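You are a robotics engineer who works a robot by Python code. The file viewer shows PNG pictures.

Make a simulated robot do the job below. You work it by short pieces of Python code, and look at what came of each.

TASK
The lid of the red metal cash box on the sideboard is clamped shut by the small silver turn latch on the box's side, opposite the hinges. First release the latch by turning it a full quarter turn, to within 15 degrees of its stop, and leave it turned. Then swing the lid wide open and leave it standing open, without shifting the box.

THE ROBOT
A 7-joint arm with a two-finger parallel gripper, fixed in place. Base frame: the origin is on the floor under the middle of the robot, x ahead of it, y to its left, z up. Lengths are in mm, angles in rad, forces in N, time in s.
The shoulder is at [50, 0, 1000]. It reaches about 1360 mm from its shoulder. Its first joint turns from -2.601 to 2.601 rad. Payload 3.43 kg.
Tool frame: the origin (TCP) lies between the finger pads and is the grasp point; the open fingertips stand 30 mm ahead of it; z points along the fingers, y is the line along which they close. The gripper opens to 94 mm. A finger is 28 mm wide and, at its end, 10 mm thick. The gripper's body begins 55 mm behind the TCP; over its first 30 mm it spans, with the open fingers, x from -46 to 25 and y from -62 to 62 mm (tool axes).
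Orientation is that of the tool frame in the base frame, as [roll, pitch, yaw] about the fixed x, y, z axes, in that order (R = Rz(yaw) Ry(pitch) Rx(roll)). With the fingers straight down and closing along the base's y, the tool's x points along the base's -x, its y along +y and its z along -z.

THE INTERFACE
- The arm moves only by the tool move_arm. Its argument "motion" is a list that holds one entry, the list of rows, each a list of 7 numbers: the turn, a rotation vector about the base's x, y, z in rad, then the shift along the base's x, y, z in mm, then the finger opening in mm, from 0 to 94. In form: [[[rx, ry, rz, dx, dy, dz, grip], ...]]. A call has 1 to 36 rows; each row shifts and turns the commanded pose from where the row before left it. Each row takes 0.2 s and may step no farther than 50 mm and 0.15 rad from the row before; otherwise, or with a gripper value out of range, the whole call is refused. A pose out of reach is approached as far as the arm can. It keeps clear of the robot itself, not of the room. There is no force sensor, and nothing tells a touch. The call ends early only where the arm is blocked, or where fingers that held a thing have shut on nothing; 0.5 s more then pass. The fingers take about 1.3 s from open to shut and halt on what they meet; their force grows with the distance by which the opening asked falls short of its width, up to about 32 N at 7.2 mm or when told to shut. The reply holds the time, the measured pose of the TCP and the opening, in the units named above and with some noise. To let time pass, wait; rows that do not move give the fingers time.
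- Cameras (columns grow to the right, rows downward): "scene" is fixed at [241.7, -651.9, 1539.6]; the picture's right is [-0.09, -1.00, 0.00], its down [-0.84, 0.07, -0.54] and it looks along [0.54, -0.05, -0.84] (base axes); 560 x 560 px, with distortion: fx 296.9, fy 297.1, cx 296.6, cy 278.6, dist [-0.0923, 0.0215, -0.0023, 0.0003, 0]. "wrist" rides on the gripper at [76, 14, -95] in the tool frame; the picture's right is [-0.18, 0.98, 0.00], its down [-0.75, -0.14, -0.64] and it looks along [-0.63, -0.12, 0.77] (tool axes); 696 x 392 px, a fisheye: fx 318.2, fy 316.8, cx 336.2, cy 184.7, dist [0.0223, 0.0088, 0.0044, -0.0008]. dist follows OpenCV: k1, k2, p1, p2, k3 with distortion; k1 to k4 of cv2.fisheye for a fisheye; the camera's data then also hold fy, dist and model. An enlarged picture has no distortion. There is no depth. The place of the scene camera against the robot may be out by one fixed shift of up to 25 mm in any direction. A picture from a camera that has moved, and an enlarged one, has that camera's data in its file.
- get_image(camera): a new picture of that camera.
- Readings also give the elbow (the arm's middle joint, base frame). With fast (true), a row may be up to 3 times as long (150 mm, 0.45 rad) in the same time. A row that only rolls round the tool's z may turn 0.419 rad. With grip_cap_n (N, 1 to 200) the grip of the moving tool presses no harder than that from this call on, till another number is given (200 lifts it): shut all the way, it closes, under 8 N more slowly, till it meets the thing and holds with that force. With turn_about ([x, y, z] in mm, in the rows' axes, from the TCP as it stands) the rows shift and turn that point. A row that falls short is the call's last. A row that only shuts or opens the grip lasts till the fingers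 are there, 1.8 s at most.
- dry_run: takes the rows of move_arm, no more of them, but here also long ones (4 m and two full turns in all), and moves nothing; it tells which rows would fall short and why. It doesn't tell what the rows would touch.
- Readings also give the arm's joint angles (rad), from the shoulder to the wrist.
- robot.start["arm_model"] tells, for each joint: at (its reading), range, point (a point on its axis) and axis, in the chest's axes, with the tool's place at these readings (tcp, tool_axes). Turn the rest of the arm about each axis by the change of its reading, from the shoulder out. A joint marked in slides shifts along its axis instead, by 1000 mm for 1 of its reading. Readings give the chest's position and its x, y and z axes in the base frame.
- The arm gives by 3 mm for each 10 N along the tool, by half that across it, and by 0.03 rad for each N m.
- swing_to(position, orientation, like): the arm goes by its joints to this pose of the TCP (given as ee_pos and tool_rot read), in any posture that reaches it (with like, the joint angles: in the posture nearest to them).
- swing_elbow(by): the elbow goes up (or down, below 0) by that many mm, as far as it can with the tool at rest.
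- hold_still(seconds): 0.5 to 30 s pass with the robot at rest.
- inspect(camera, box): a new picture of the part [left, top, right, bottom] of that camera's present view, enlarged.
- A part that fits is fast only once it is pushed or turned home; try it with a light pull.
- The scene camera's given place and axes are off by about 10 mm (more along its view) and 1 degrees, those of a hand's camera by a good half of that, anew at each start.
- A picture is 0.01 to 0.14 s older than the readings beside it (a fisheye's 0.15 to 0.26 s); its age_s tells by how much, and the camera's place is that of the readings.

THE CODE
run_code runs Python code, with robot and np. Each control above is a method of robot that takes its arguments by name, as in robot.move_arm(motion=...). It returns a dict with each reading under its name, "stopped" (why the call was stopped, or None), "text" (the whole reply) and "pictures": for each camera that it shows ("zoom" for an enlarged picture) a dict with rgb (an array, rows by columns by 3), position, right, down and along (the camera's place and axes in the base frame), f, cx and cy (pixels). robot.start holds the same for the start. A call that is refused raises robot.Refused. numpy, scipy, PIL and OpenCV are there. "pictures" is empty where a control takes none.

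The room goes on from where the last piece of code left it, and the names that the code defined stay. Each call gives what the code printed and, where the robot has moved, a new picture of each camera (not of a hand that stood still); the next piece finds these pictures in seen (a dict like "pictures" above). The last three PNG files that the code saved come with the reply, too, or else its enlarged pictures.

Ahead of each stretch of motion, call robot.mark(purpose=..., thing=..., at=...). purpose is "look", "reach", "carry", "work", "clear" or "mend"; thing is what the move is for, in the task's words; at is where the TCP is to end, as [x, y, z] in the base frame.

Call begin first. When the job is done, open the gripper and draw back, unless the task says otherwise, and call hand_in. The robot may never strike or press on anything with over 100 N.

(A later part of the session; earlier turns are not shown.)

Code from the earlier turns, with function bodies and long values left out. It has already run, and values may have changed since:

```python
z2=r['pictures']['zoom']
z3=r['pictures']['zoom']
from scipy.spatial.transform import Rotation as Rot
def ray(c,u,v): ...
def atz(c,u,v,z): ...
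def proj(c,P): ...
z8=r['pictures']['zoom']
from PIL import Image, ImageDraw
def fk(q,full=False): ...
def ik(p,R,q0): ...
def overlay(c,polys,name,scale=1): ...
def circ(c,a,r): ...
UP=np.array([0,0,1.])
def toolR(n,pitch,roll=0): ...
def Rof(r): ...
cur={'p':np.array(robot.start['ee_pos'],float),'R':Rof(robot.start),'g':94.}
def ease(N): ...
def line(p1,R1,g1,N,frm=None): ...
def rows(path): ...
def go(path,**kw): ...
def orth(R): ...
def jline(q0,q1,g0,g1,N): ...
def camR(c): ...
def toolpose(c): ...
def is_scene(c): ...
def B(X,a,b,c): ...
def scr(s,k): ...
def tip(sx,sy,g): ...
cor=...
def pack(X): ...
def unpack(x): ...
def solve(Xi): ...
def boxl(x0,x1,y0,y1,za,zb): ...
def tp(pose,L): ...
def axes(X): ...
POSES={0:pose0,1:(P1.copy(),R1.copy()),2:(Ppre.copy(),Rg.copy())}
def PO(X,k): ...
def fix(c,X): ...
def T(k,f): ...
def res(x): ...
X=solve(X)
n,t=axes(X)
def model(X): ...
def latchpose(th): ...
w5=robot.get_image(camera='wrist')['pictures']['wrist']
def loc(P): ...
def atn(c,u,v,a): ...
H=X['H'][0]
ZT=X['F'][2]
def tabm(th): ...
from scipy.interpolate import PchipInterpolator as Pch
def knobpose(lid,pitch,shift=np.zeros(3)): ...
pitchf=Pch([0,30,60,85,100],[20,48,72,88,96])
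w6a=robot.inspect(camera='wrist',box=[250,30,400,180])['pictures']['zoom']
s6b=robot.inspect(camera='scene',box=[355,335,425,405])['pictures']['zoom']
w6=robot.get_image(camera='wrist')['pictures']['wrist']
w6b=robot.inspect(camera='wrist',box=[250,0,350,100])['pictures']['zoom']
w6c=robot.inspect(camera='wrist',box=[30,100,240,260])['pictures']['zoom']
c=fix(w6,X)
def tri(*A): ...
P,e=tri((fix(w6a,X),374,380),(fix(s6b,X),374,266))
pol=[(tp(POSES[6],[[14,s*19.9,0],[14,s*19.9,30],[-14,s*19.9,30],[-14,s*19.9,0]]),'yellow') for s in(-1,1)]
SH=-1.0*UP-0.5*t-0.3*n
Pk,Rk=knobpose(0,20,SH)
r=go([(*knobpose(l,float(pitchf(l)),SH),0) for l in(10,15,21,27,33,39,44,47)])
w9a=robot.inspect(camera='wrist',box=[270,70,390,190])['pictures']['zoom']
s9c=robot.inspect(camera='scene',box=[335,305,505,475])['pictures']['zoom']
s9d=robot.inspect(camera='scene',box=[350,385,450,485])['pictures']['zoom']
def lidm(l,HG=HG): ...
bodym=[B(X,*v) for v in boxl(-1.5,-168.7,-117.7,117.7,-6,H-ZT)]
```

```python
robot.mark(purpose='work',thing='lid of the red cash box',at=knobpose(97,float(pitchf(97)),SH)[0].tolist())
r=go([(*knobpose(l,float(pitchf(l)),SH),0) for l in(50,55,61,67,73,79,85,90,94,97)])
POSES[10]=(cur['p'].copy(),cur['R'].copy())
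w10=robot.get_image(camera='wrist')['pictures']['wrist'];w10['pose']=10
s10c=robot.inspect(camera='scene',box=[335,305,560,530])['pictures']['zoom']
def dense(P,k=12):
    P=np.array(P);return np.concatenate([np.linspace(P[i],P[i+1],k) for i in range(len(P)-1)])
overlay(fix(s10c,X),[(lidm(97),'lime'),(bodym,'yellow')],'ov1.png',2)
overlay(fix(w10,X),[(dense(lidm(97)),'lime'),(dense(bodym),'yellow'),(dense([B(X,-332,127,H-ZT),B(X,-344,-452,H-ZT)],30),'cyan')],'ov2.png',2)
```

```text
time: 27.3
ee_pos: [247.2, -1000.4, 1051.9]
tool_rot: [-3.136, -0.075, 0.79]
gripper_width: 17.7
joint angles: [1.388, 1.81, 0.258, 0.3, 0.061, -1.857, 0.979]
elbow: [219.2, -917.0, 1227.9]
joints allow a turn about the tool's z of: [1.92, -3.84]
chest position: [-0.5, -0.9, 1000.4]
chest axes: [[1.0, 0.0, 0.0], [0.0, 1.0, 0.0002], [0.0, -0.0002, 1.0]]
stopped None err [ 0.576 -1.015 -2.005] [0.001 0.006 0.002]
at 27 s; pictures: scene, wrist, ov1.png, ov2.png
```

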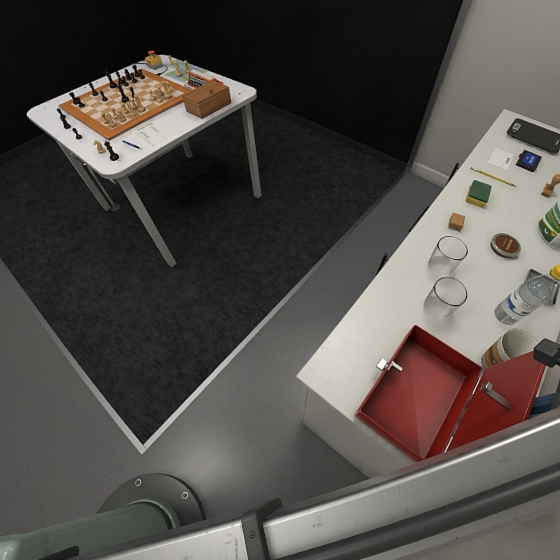

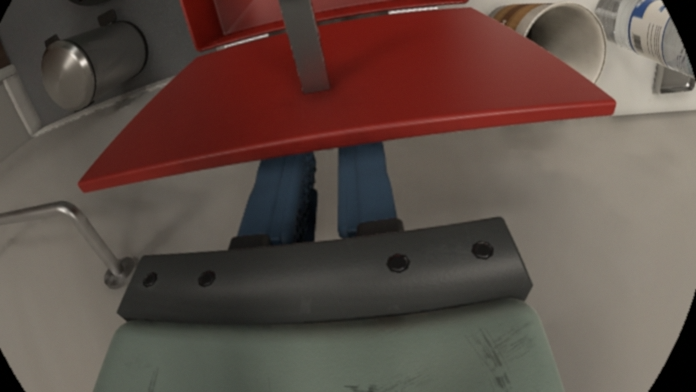

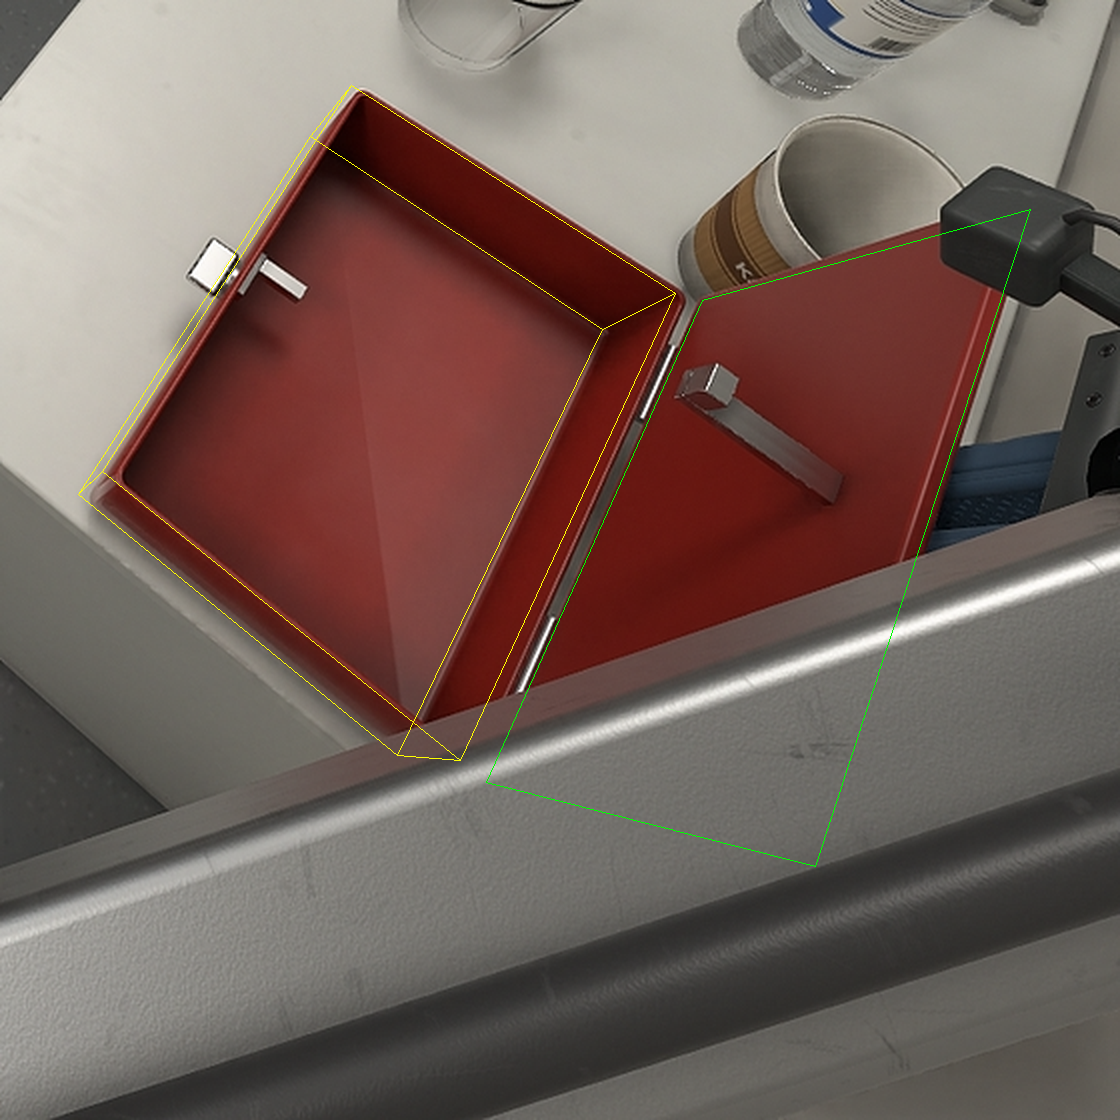

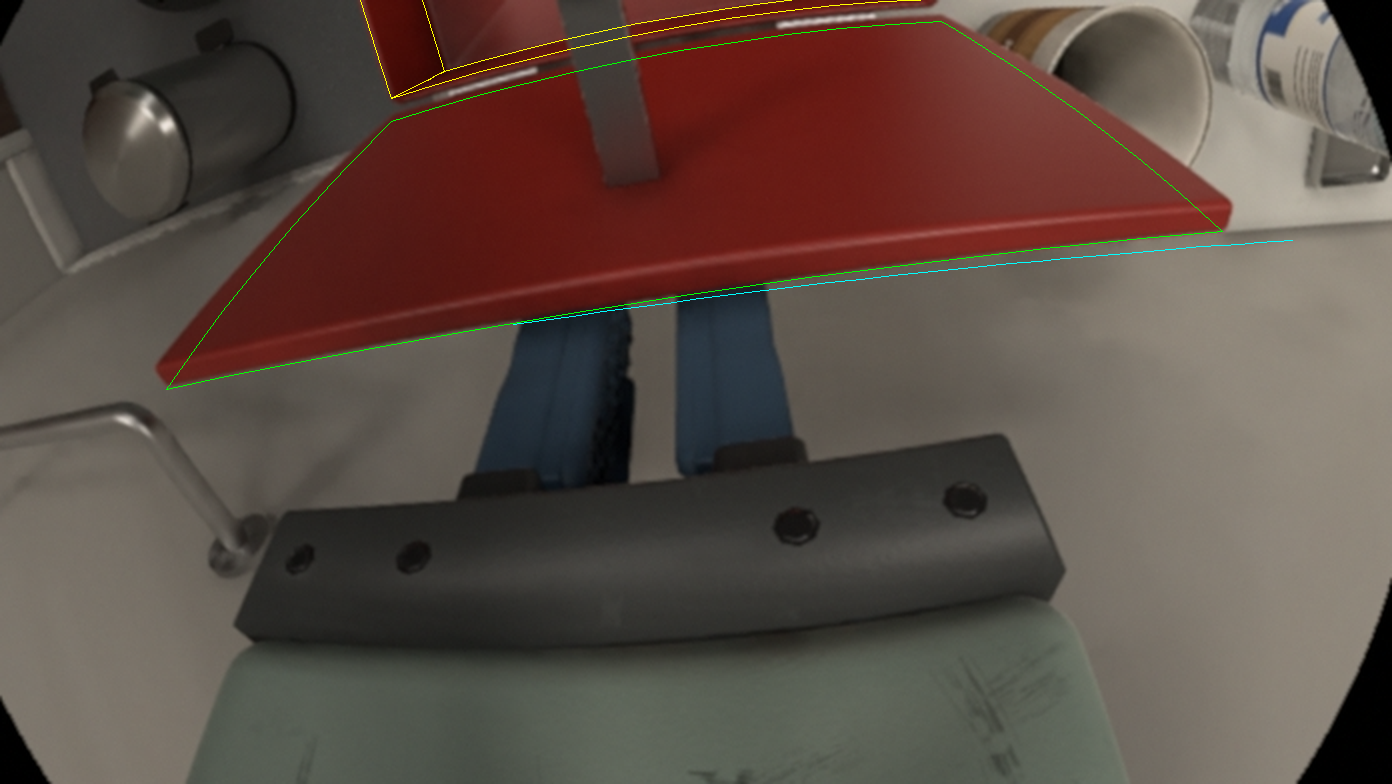

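```python
s10d=robot.inspect(camera='scene',box=[335,305,505,475])['pictures']['zoom']
s10e=robot.inspect(camera='scene',box=[350,385,450,485])['pictures']['zoom']
s10f=robot.inspect(camera='scene',box=[355,335,425,405])['pictures']['zoom']
overlay(fix(s10d,X),[(bodym,'yellow')],'ov1.png',2)
Image.fromarray(s10e['rgb']).resize((1120,1120),Image.LANCZOS).save('ov2.png')
Image.fromarray(np.hstack([z2['rgb'],s10f['rgb']])).save('ov3.png')
print('wall by rail mount',[ (loc(P),e) for P,e in [tri((fix(w6,X),213,165),(fix(w10,X),121,272))]])
```

```text
wall by rail mount [(array([-332.918,  243.202,  100.281]), [0.5351315547711379, 0.5351315547713066])]
at 27 s; pictures: ov1.png, ov2.png, ov3.png
```

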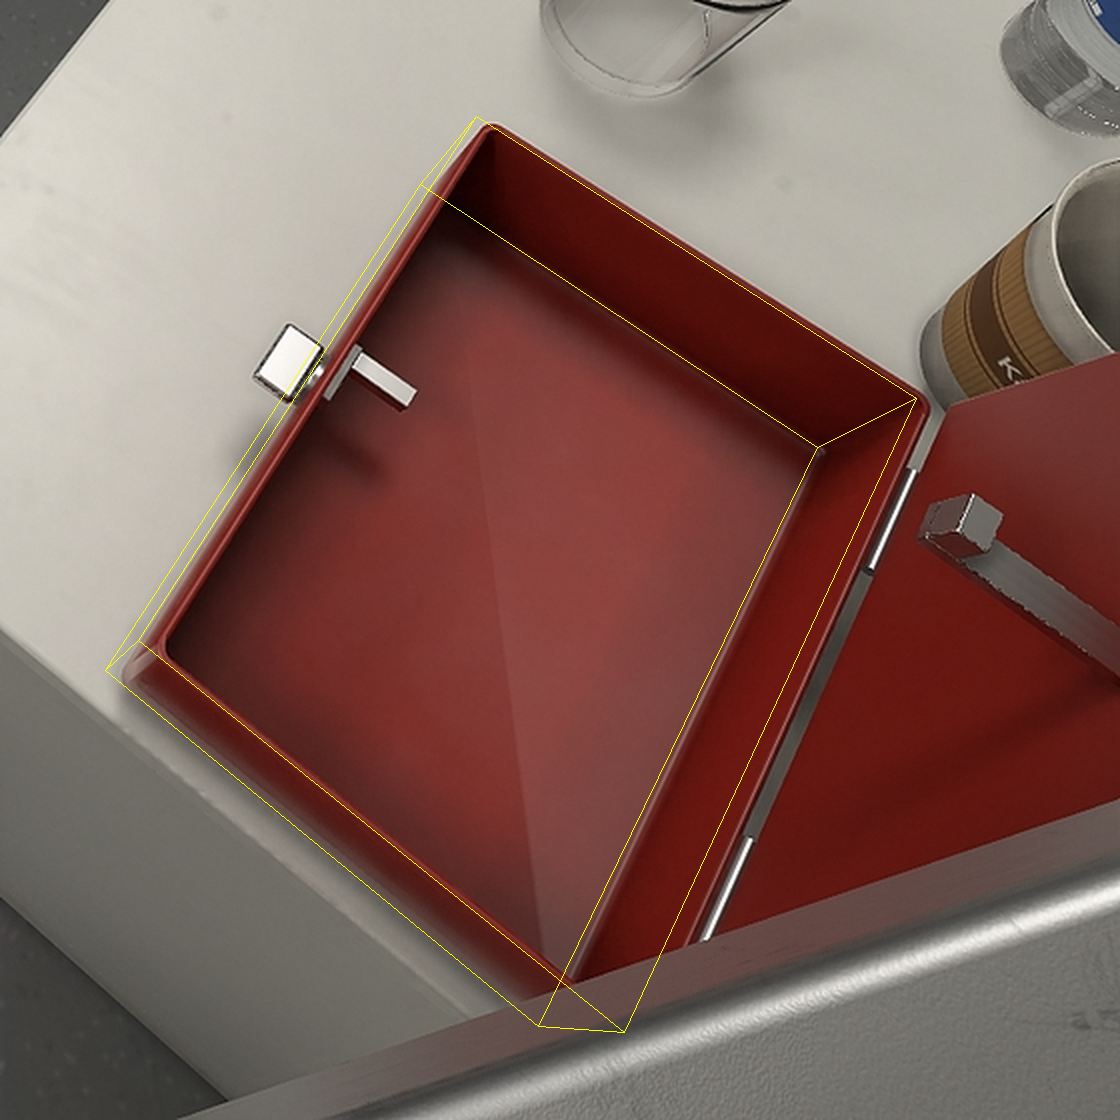

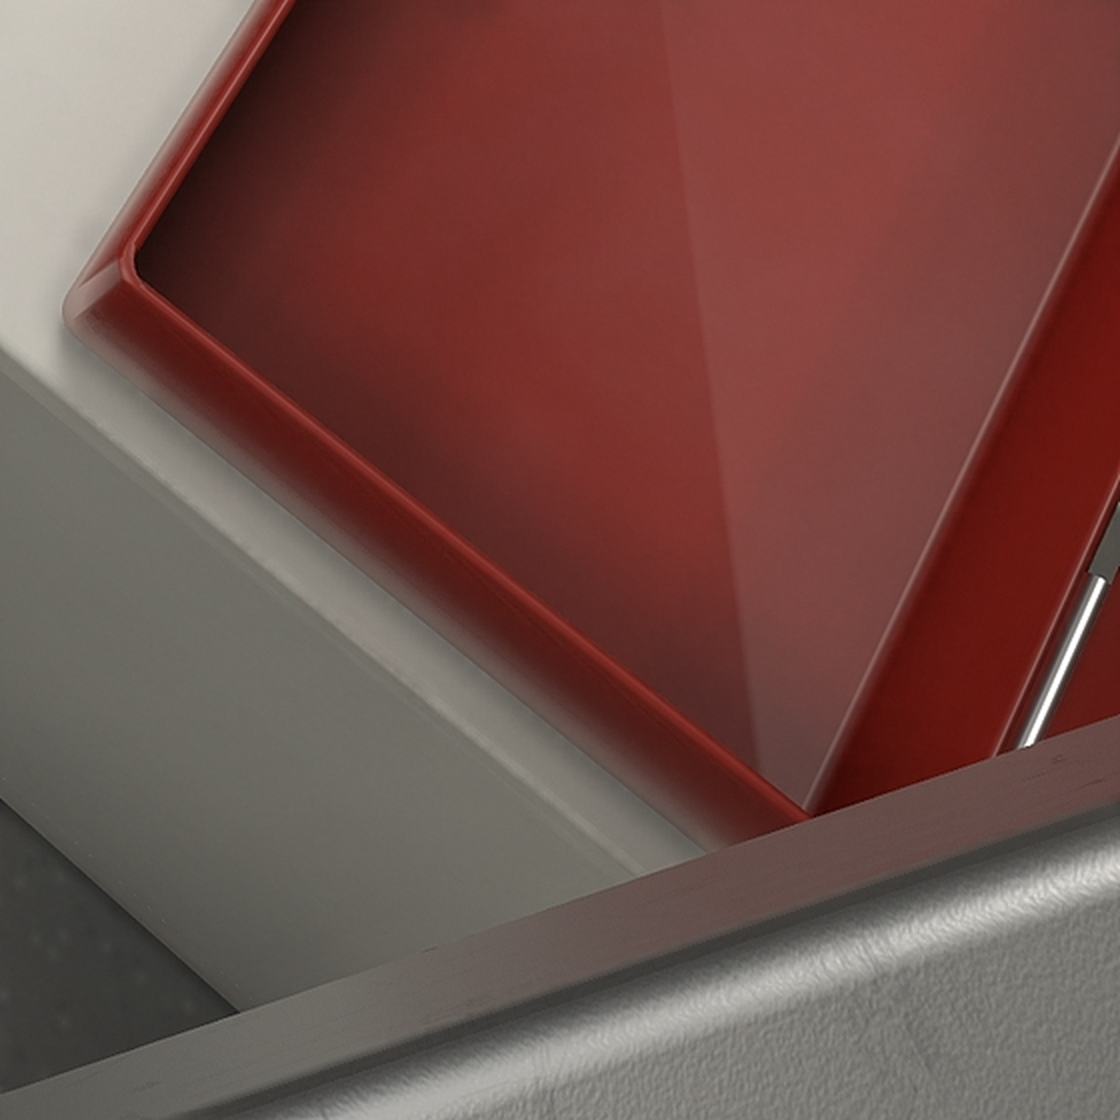

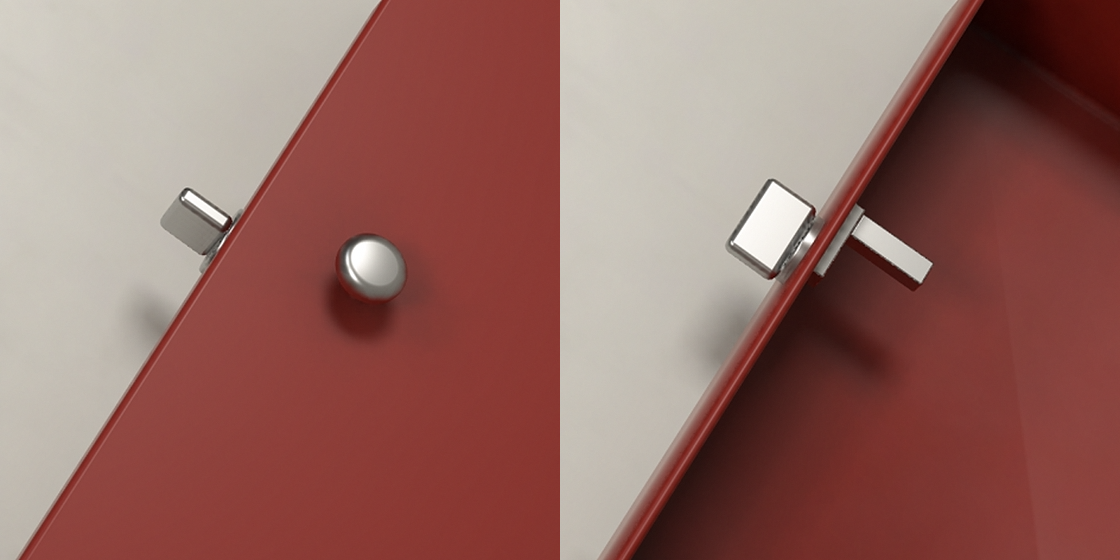

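```python
sA=robot.inspect(camera='scene',box=[425,365,495,475])['pictures']['zoom']
wA=robot.inspect(camera='wrist',box=[175,0,295,90])['pictures']['zoom'];wA['pose']=10
wB=robot.inspect(camera='wrist',box=[370,0,490,60])['pictures']['zoom'];wB['pose']=10
Image.fromarray(sA['rgb']).resize((1120,1120),Image.LANCZOS).save('ov1.png')
overlay(fix(wA,X),[(bodym,'yellow')],'ov2.png');overlay(fix(wB,X),[(bodym,'yellow')],'ov3.png')
```

```text
at 27 s; pictures: ov1.png, ov2.png, ov3.png
```

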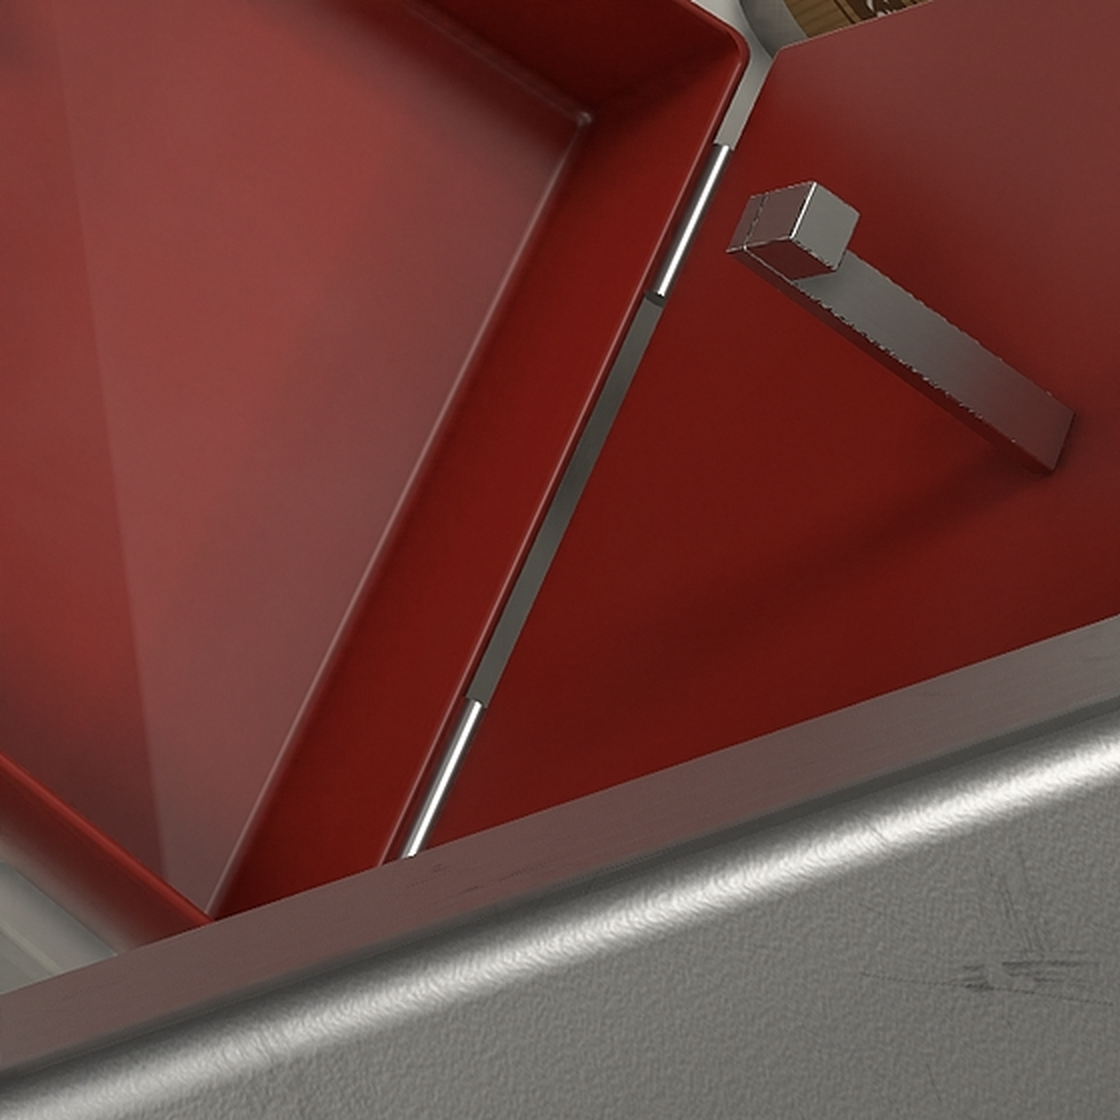

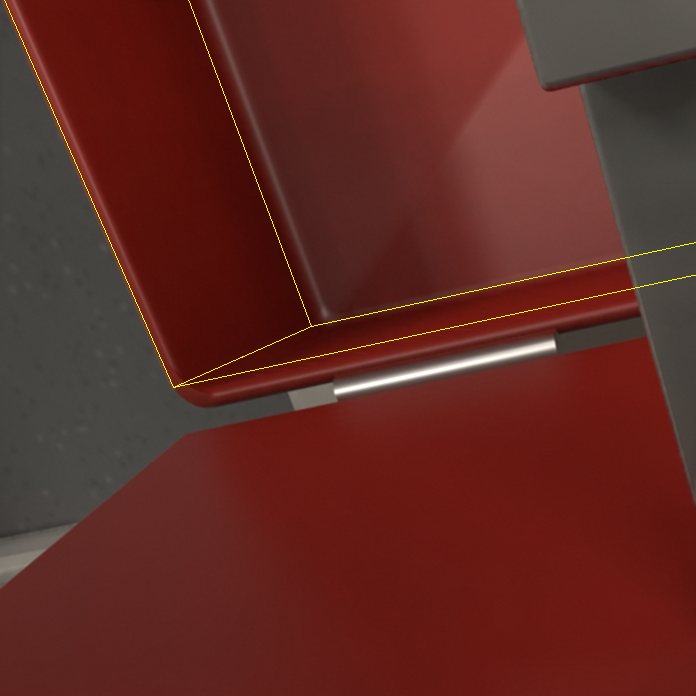

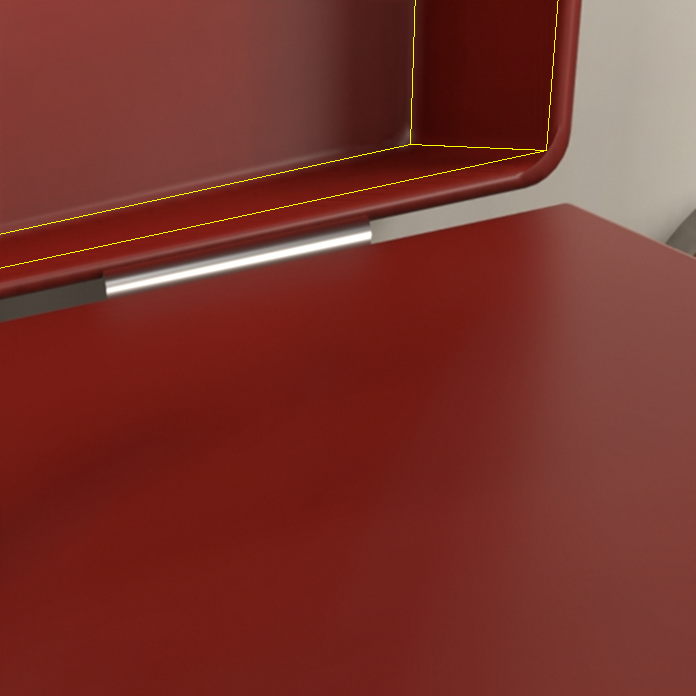

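```python
for a,b in [((wB,371,233),(362,74)),((wB,105,289),(327,149.5)),((wA,556,343),(238.5,351))]:
    P,e=tri((fix(a[0],X),a[1],a[2]),(fix(sA,X),*b));print(loc(P),e)
robot.mark(purpose='clear',thing='lid of the red cash box',at=cur['p'].tolist())
r=go([(cur['p'],cur['R'],40)])
w11=robot.get_image(camera='wrist')['pictures']['wrist'];w11['pose']=10
s11c=robot.inspect(camera='scene',box=[335,305,560,530])['pictures']['zoom']
sB=robot.inspect(camera='scene',box=[425,365,495,475])['pictures']['zoom']
overlay(fix(s11c,X),[(lidm(97),'lime'),(bodym,'yellow')],'ov1.png',2)
overlay(fix(w11,X),[(dense(lidm(97)),'lime'),(dense(bodym),'yellow')],'ov2.png',2)
Image.fromarray(sB['rgb']).resize((1120,1120),Image.LANCZOS).save('ov3.png')
```

```text
[-174.73   -90.48    -1.229] [0.8005714064482592, 0.800571406448197]
[-175.09   -50.659   -3.745] [0.8965065750914949, 0.8965065750914245]
[-174.693   48.459   -0.976] [1.0322684745538084, 1.0322684745535586]
time: 28.2
ee_pos: [246.7, -1000.6, 1052.3]
tool_rot: [3.14, -0.08, 0.791]
gripper_width: 39.5
joint angles: [1.389, 1.812, 0.258, 0.3, 0.07, -1.855, 0.979]
elbow: [214.9, -914.5, 1228.4]
joints allow a turn about the tool's z of: [1.92, -3.84]
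chest position: [-0.5, -0.8, 1000.4]
chest axes: [[1.0, 0.0, 0.0], [0.0, 1.0, 0.0], [0.0, 0.0, 1.0]]
stopped None err [ 0.076 -1.215 -1.605] [-0.    -0.002  0.003]
at 28 s; pictures: scene, wrist, ov1.png, ov2.png, ov3.png
```

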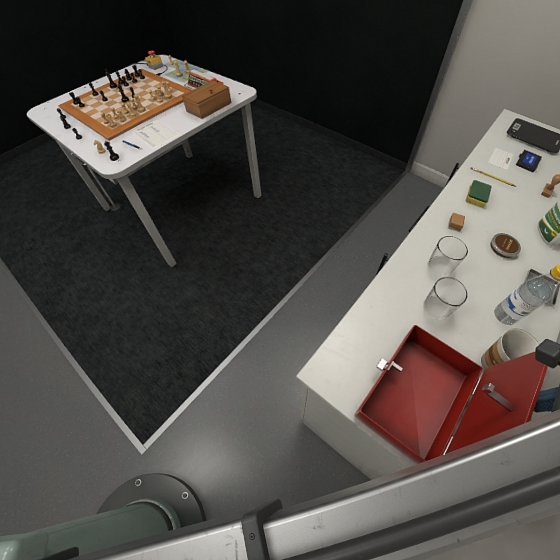

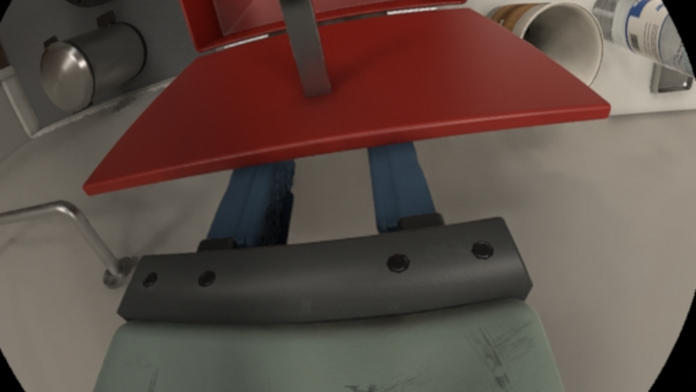

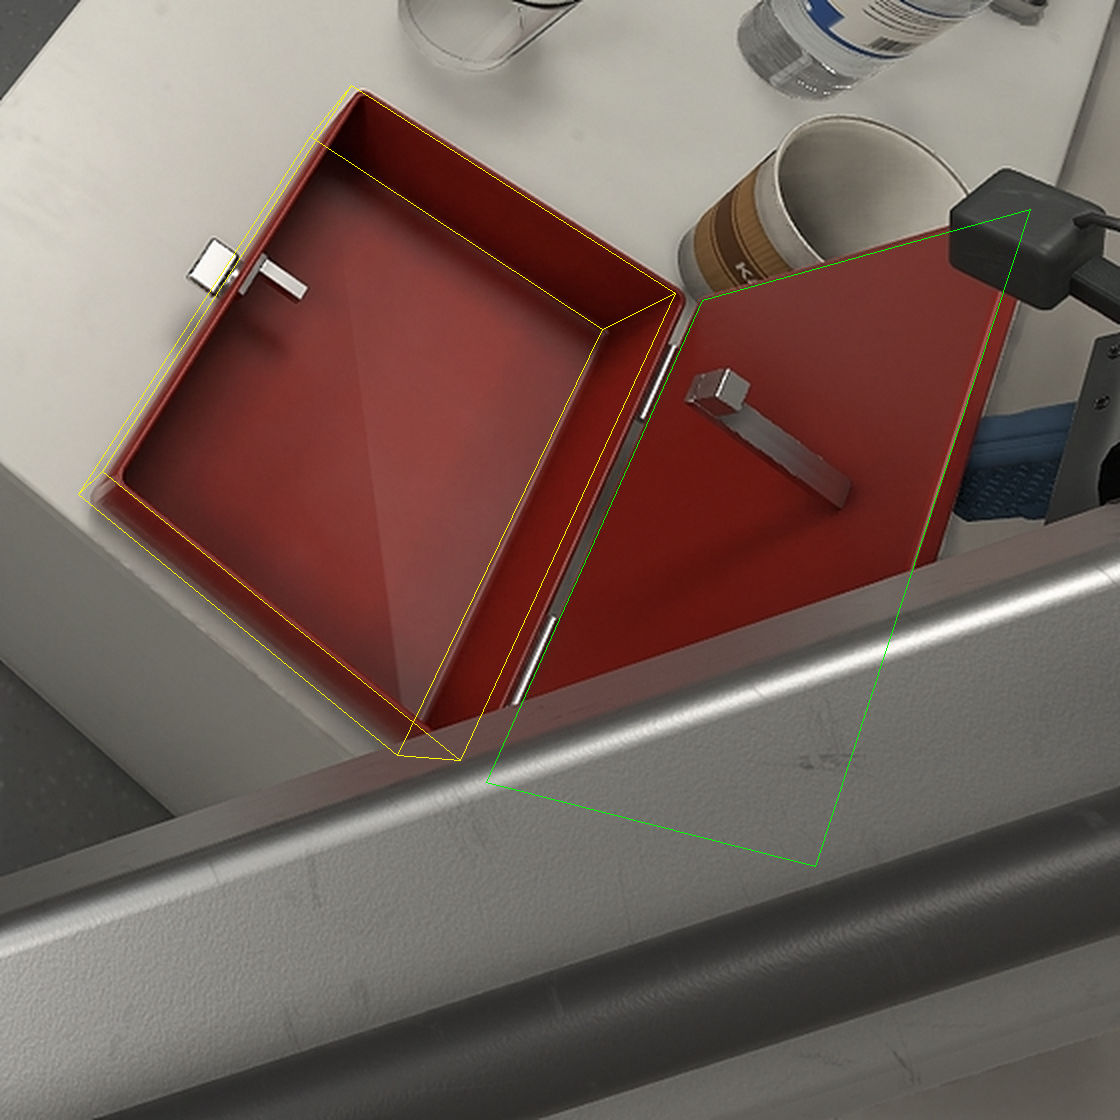

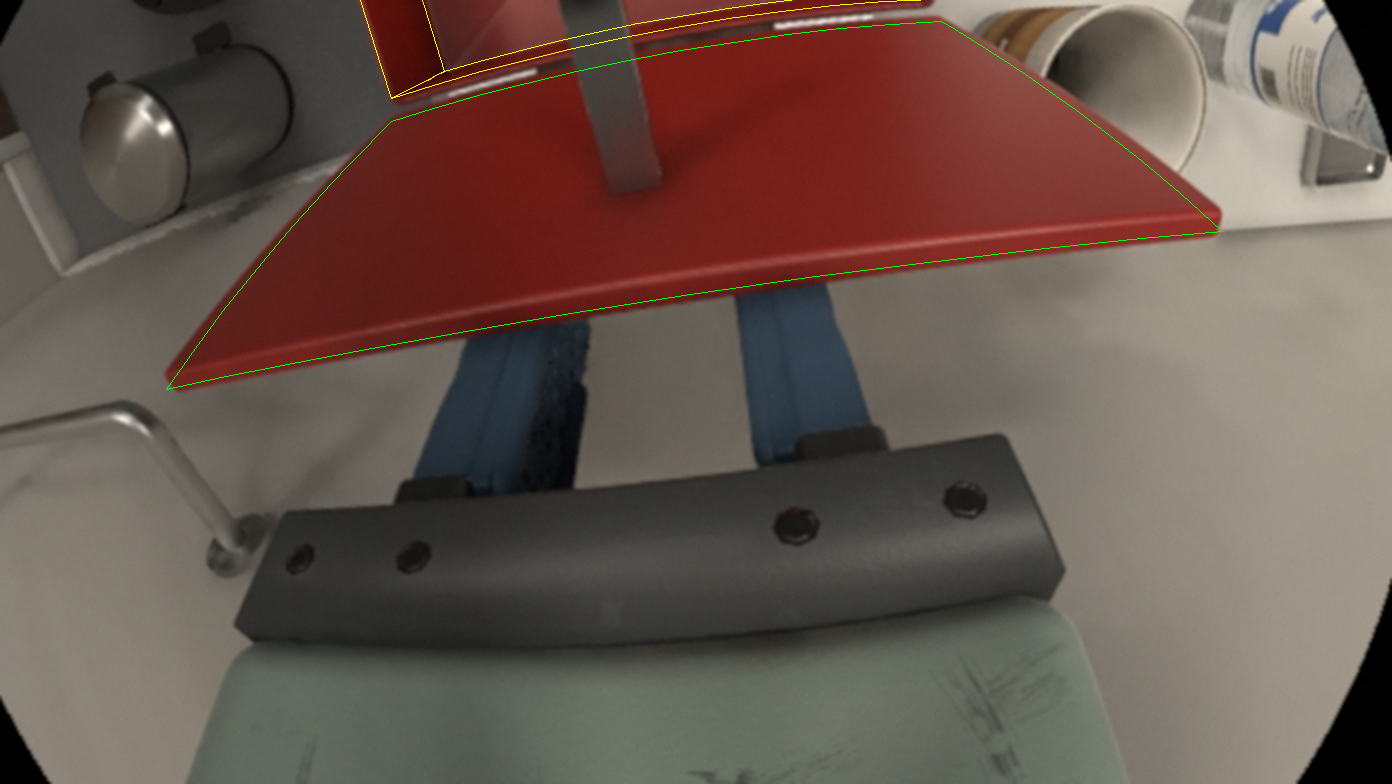

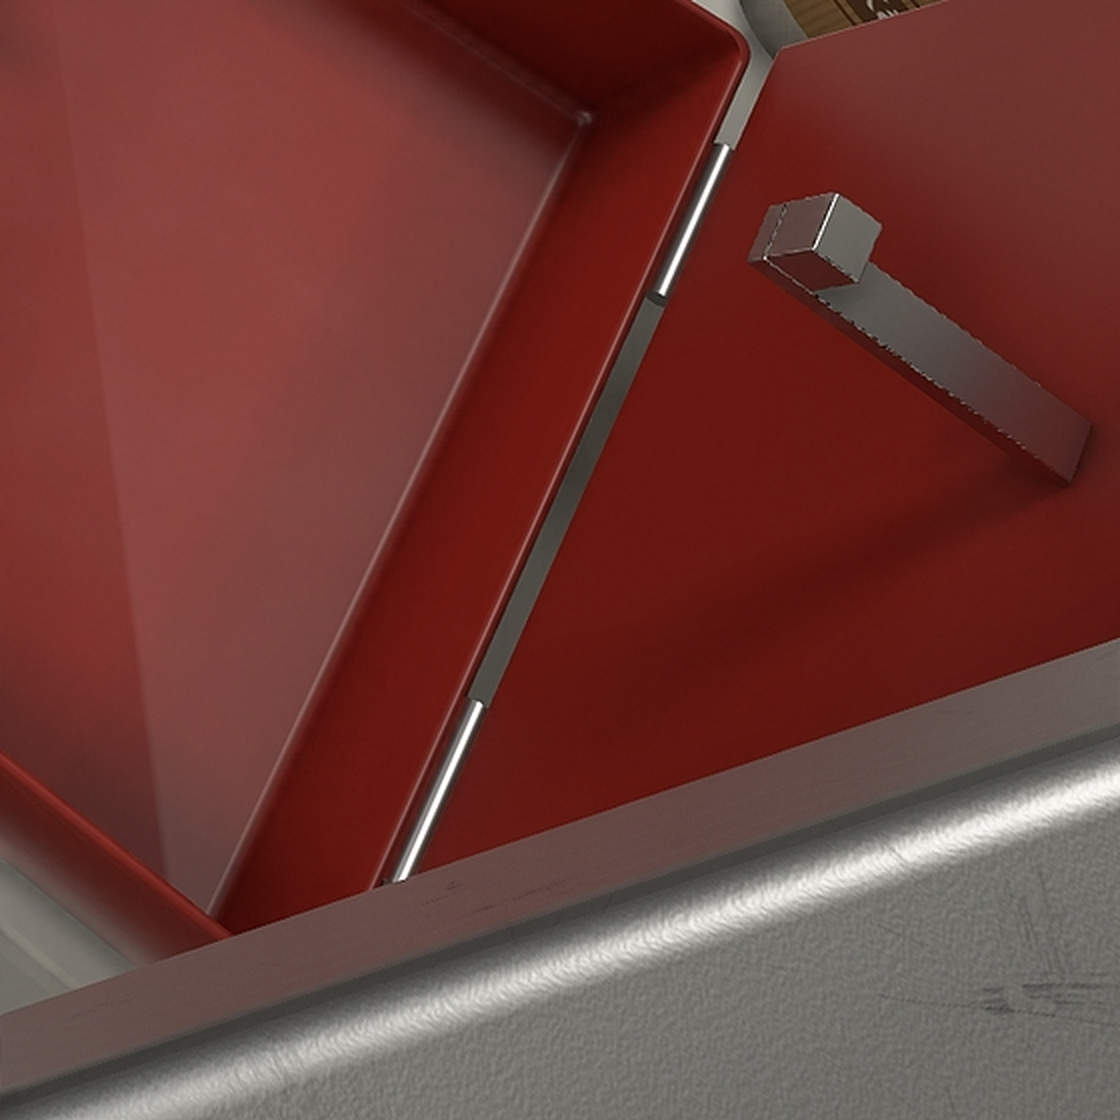

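```python
print(loc(cur['p']))
Pb=B(X,-264,-0.5,165);Rb=toolR(n,np.radians(84),np.pi)
path=line(Pb,Rb,40,8)
d=robot.dry_run(motion=[rows(path)]);print(d['text'])
assert 'every row' in d['text']
robot.mark(purpose='work',thing='lid of the red cash box',at=Pb.tolist())
r=go(path)
POSES[12]=(cur['p'].copy(),cur['R'].copy())
w12=robot.get_image(camera='wrist')['pictures']['wrist'];w12['pose']=12
s12c=robot.inspect(camera='scene',box=[335,305,560,530])['pictures']['zoom']
def lid2(l): return lidm(l)-4*n-1.5*t
overlay(fix(s12c,X),[(lid2(100),'lime'),(lid2(105),'cyan'),(lid2(110),'magenta'),(bodym,'yellow')],'ov1.png',2)
overlay(fix(w12,X),[(dense(lid2(100)),'lime'),(dense(lid2(105)),'cyan'),(dense(lid2(110)),'magenta'),(dense(bodym),'yellow')],'ov2.png',2)
```

```text
[-217.098   -0.5    156.045]
every row is in reach
time: 30.2
ee_pos: [214.4, -1032.5, 1061.6]
tool_rot: [3.14, 0.101, 0.786]
gripper_width: 39.5
joint angles: [1.398, 1.819, 0.262, 0.304, -0.084, -1.758, 0.939]
elbow: [213.1, -921.9, 1235.7]
joints allow a turn about the tool's z of: [1.92, -3.84]
chest position: [-0.5, -0.8, 1000.4]
chest axes: [[1.0, 0.0, 0.0], [0.0, 1.0, 0.0], [0.0, 0.0, 1.0]]
stopped None err [ 0.852  0.138 -1.26 ] [ 0.002 -0.004 -0.002]
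at 30 s; pictures: scene, wrist, ov1.png, ov2.png
```

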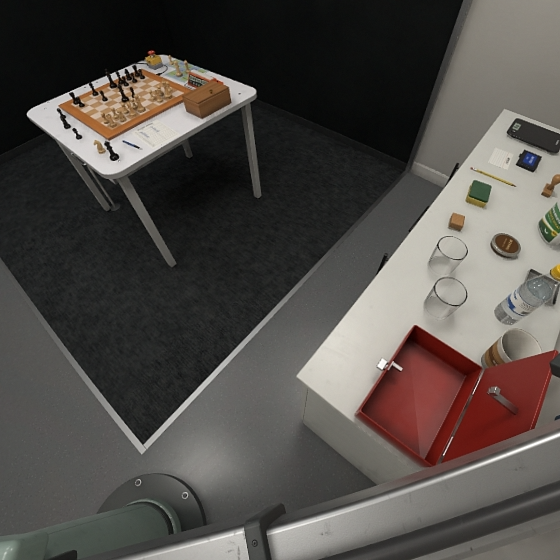

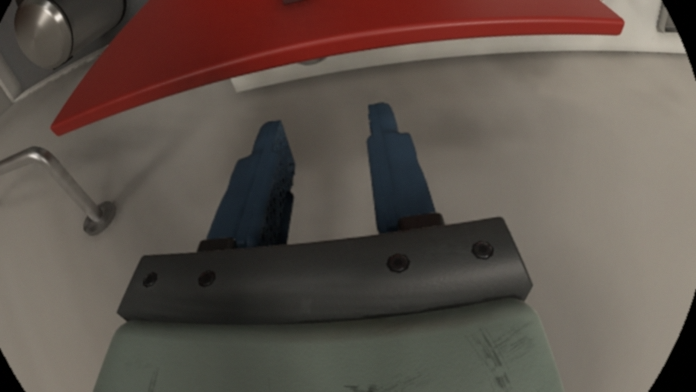

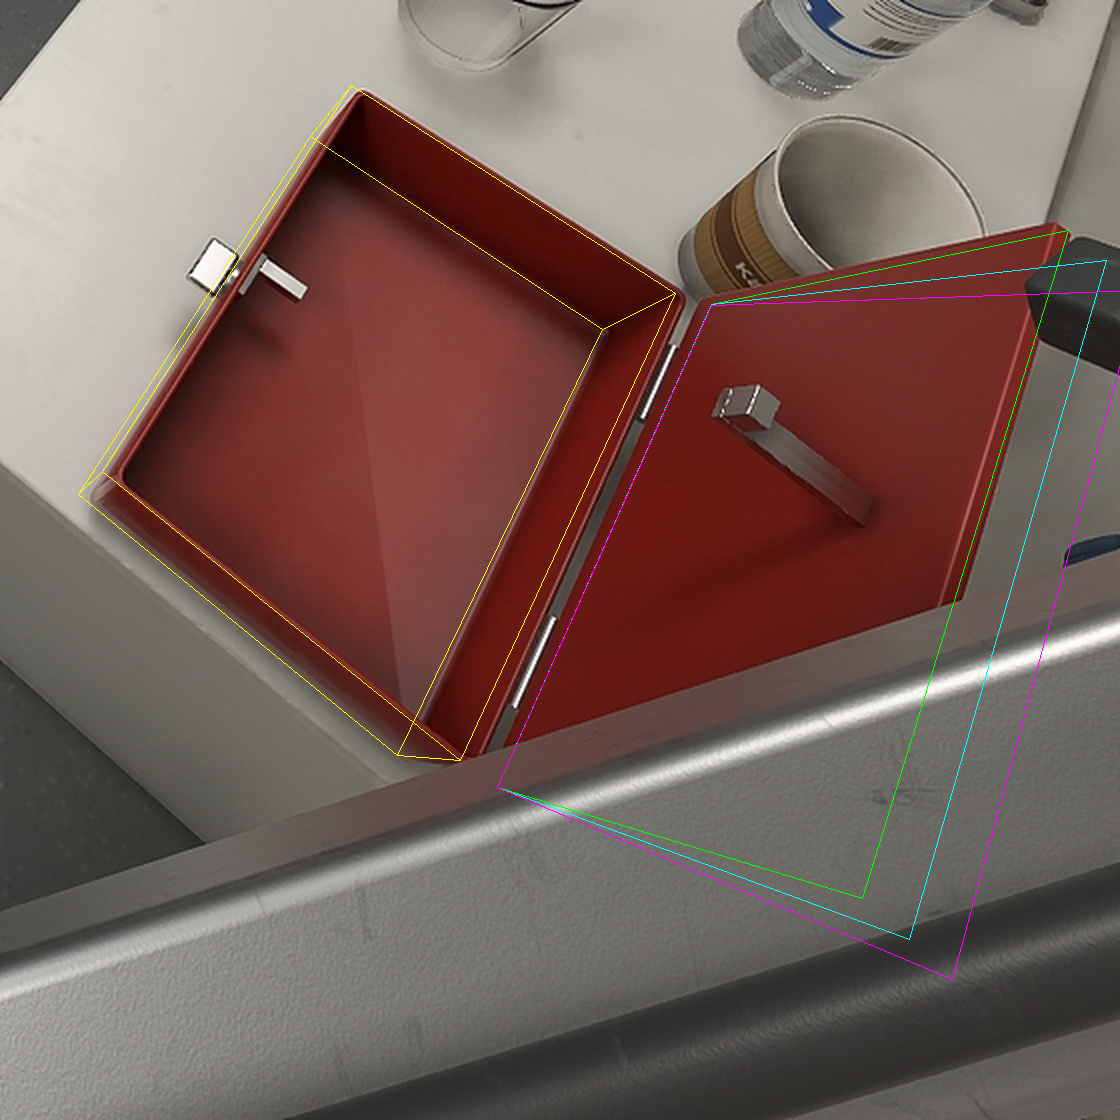

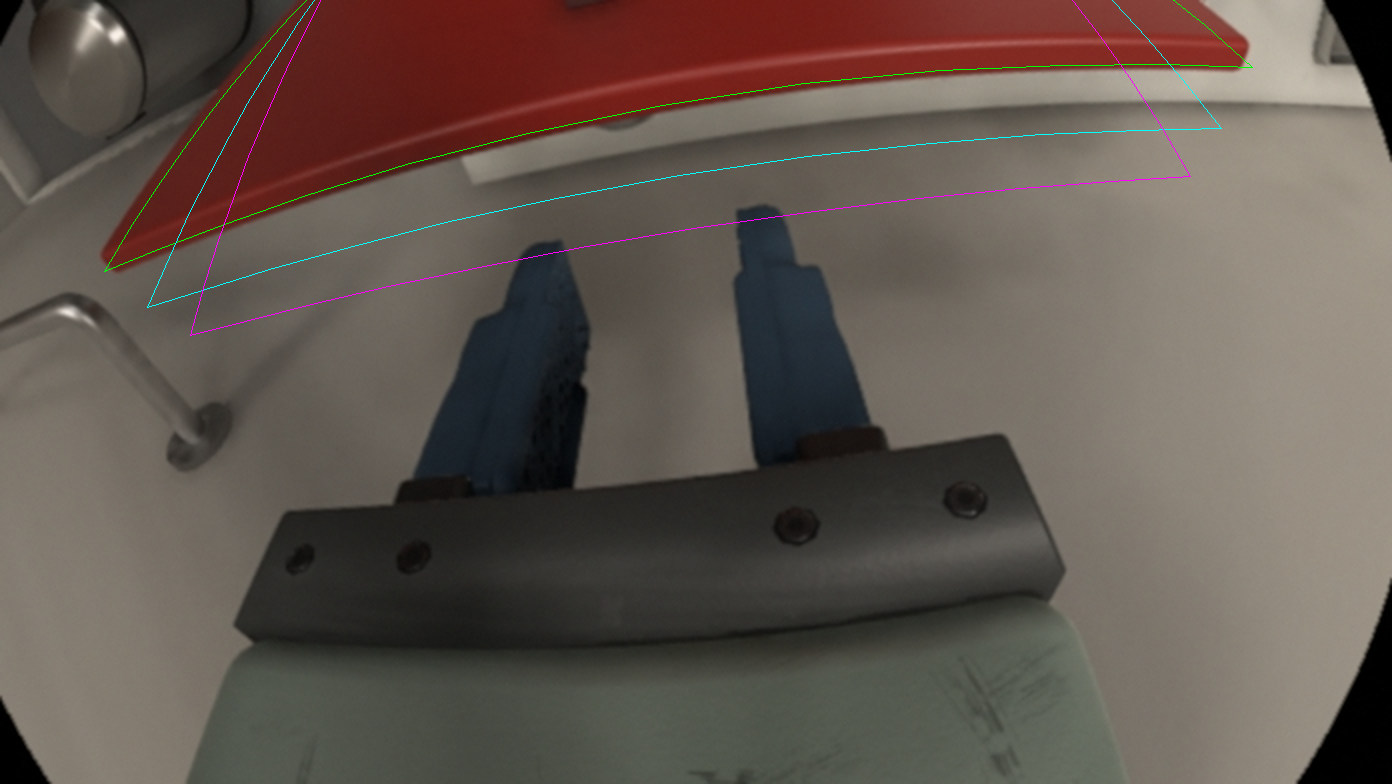

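```python
way=np.array([cur['p'],B(X,-261,-0.5,212),B(X,-215,-5,255),B(X,-100,-25,268),B(X,20,-50,265)])
sp=Pch([0,3,6,10,15],way);pf=Pch([0,4,15],[84,83,65])
path=[(sp(k),toolR(n,np.radians(float(pf(k))),np.pi),min(94,40+6*k)) for k in range(1,16)]
print(np.array([loc(p)[[0,2]] for p,R,g in path]).round(0).T)
d=robot.dry_run(motion=[rows(path)]);print(d['text'])
assert 'every row' in d['text']
robot.mark(purpose='clear',thing='lid of the red cash box',at=way[-1].tolist())
r=go(path)
e1=robot.inspect(camera='scene',box=[270,270,560,560])['pictures']['zoom']
e2=robot.inspect(camera='scene',box=[355,335,425,405])['pictures']['zoom']
e3=robot.inspect(camera='scene',box=[400,200,560,360])['pictures']['zoom']
Image.fromarray(np.hstack([z3['rgb'],e1['rgb']])).save('ov1.png')
Image.fromarray(np.hstack([z2['rgb'],e2['rgb']])).save('ov2.png')
Image.fromarray(np.hstack([z8['rgb'],e3['rgb']])).save('ov3.png')
```

```text
[[-264. -263. -261. -253. -235. -215. -191. -161. -129. -100.  -74.  -49.
   -25.   -2.   20.]
 [ 181.  197.  212.  229.  245.  255.  260.  264.  267.  268.  268.  268.
   267.  266.  265.]]
every row is in reach
time: 33.7
ee_pos: [450.4, -866.5, 1161.5]
tool_rot: [3.141, 0.438, 0.785]
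gripper_width: 93.9
joint angles: [1.052, 1.925, 0.225, 0.264, -0.431, -1.78, 1.182]
elbow: [460.8, -724.9, 1306.2]
joints allow a turn about the tool's z of: [1.745, -4.189]
chest position: [-0.4, -0.7, 1000.4]
chest axes: [[1.0, 0.0, -0.0001], [0.0, 1.0, -0.0001], [0.0001, 0.0001, 1.0]]
stopped None err [ 1.475 -0.308 -1.36 ] [-0.002  0.001 -0.003]
at 34 s; pictures: scene, wrist, ov1.png, ov2.png, ov3.png
```

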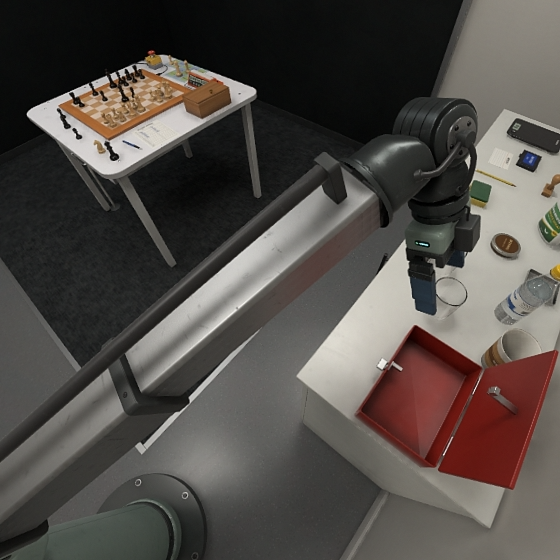

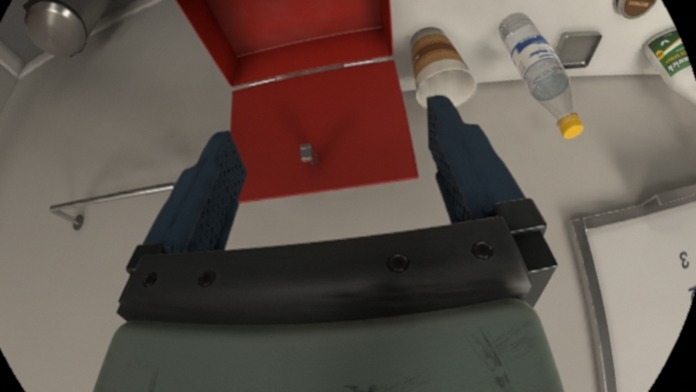

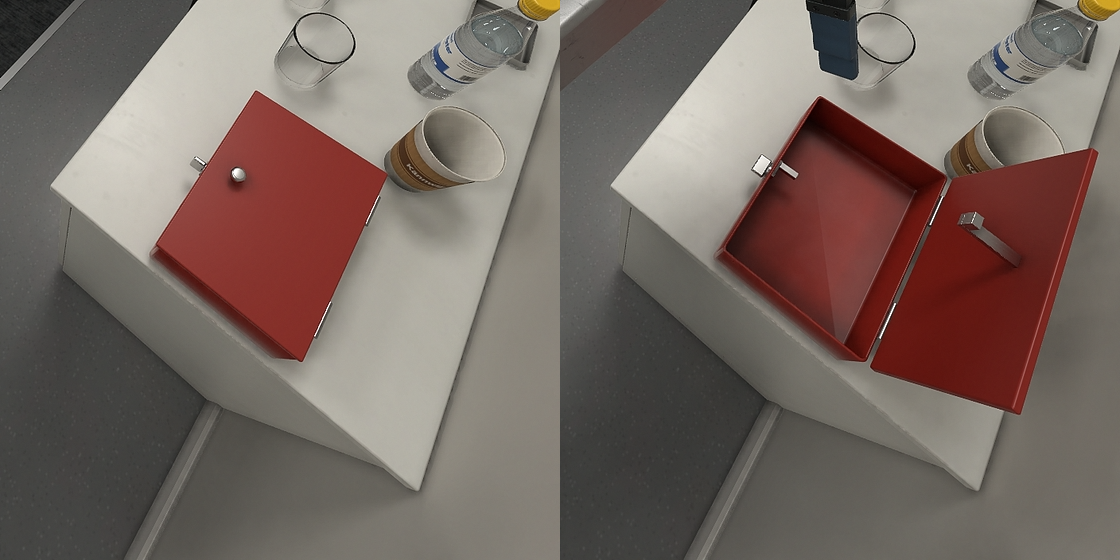

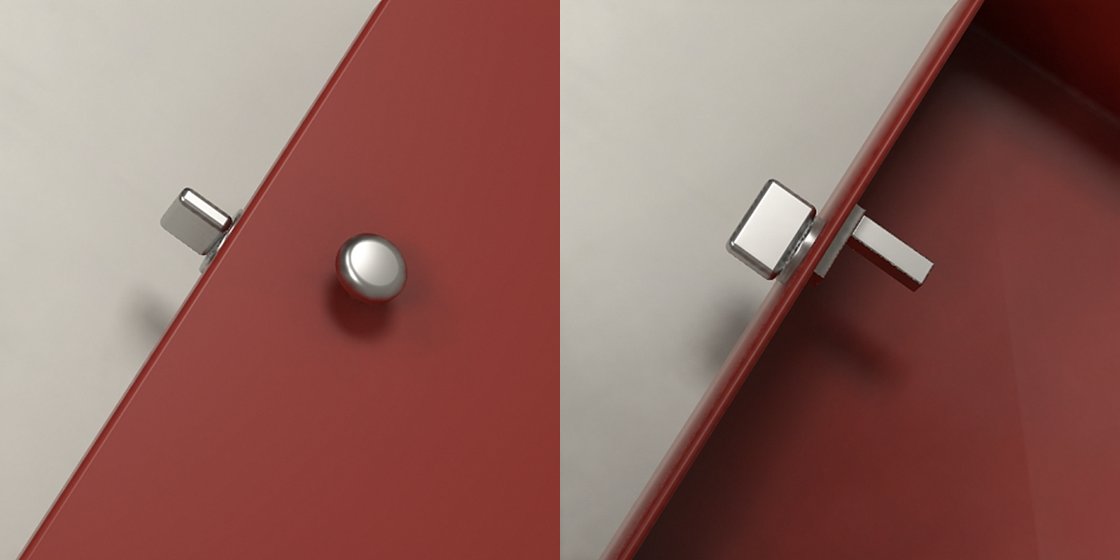

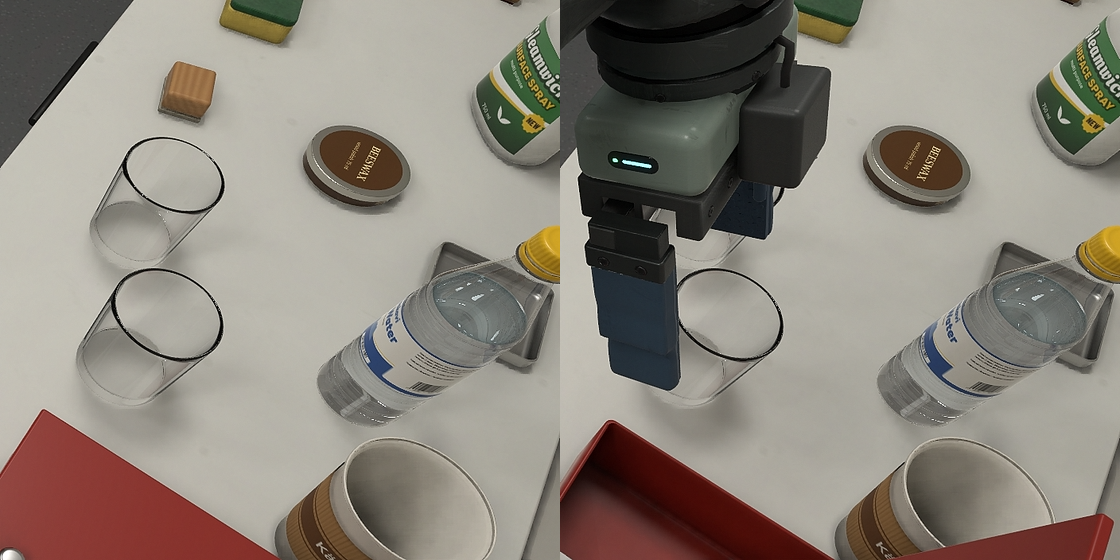

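Request:
hand_in()

```text
Handed in.
```

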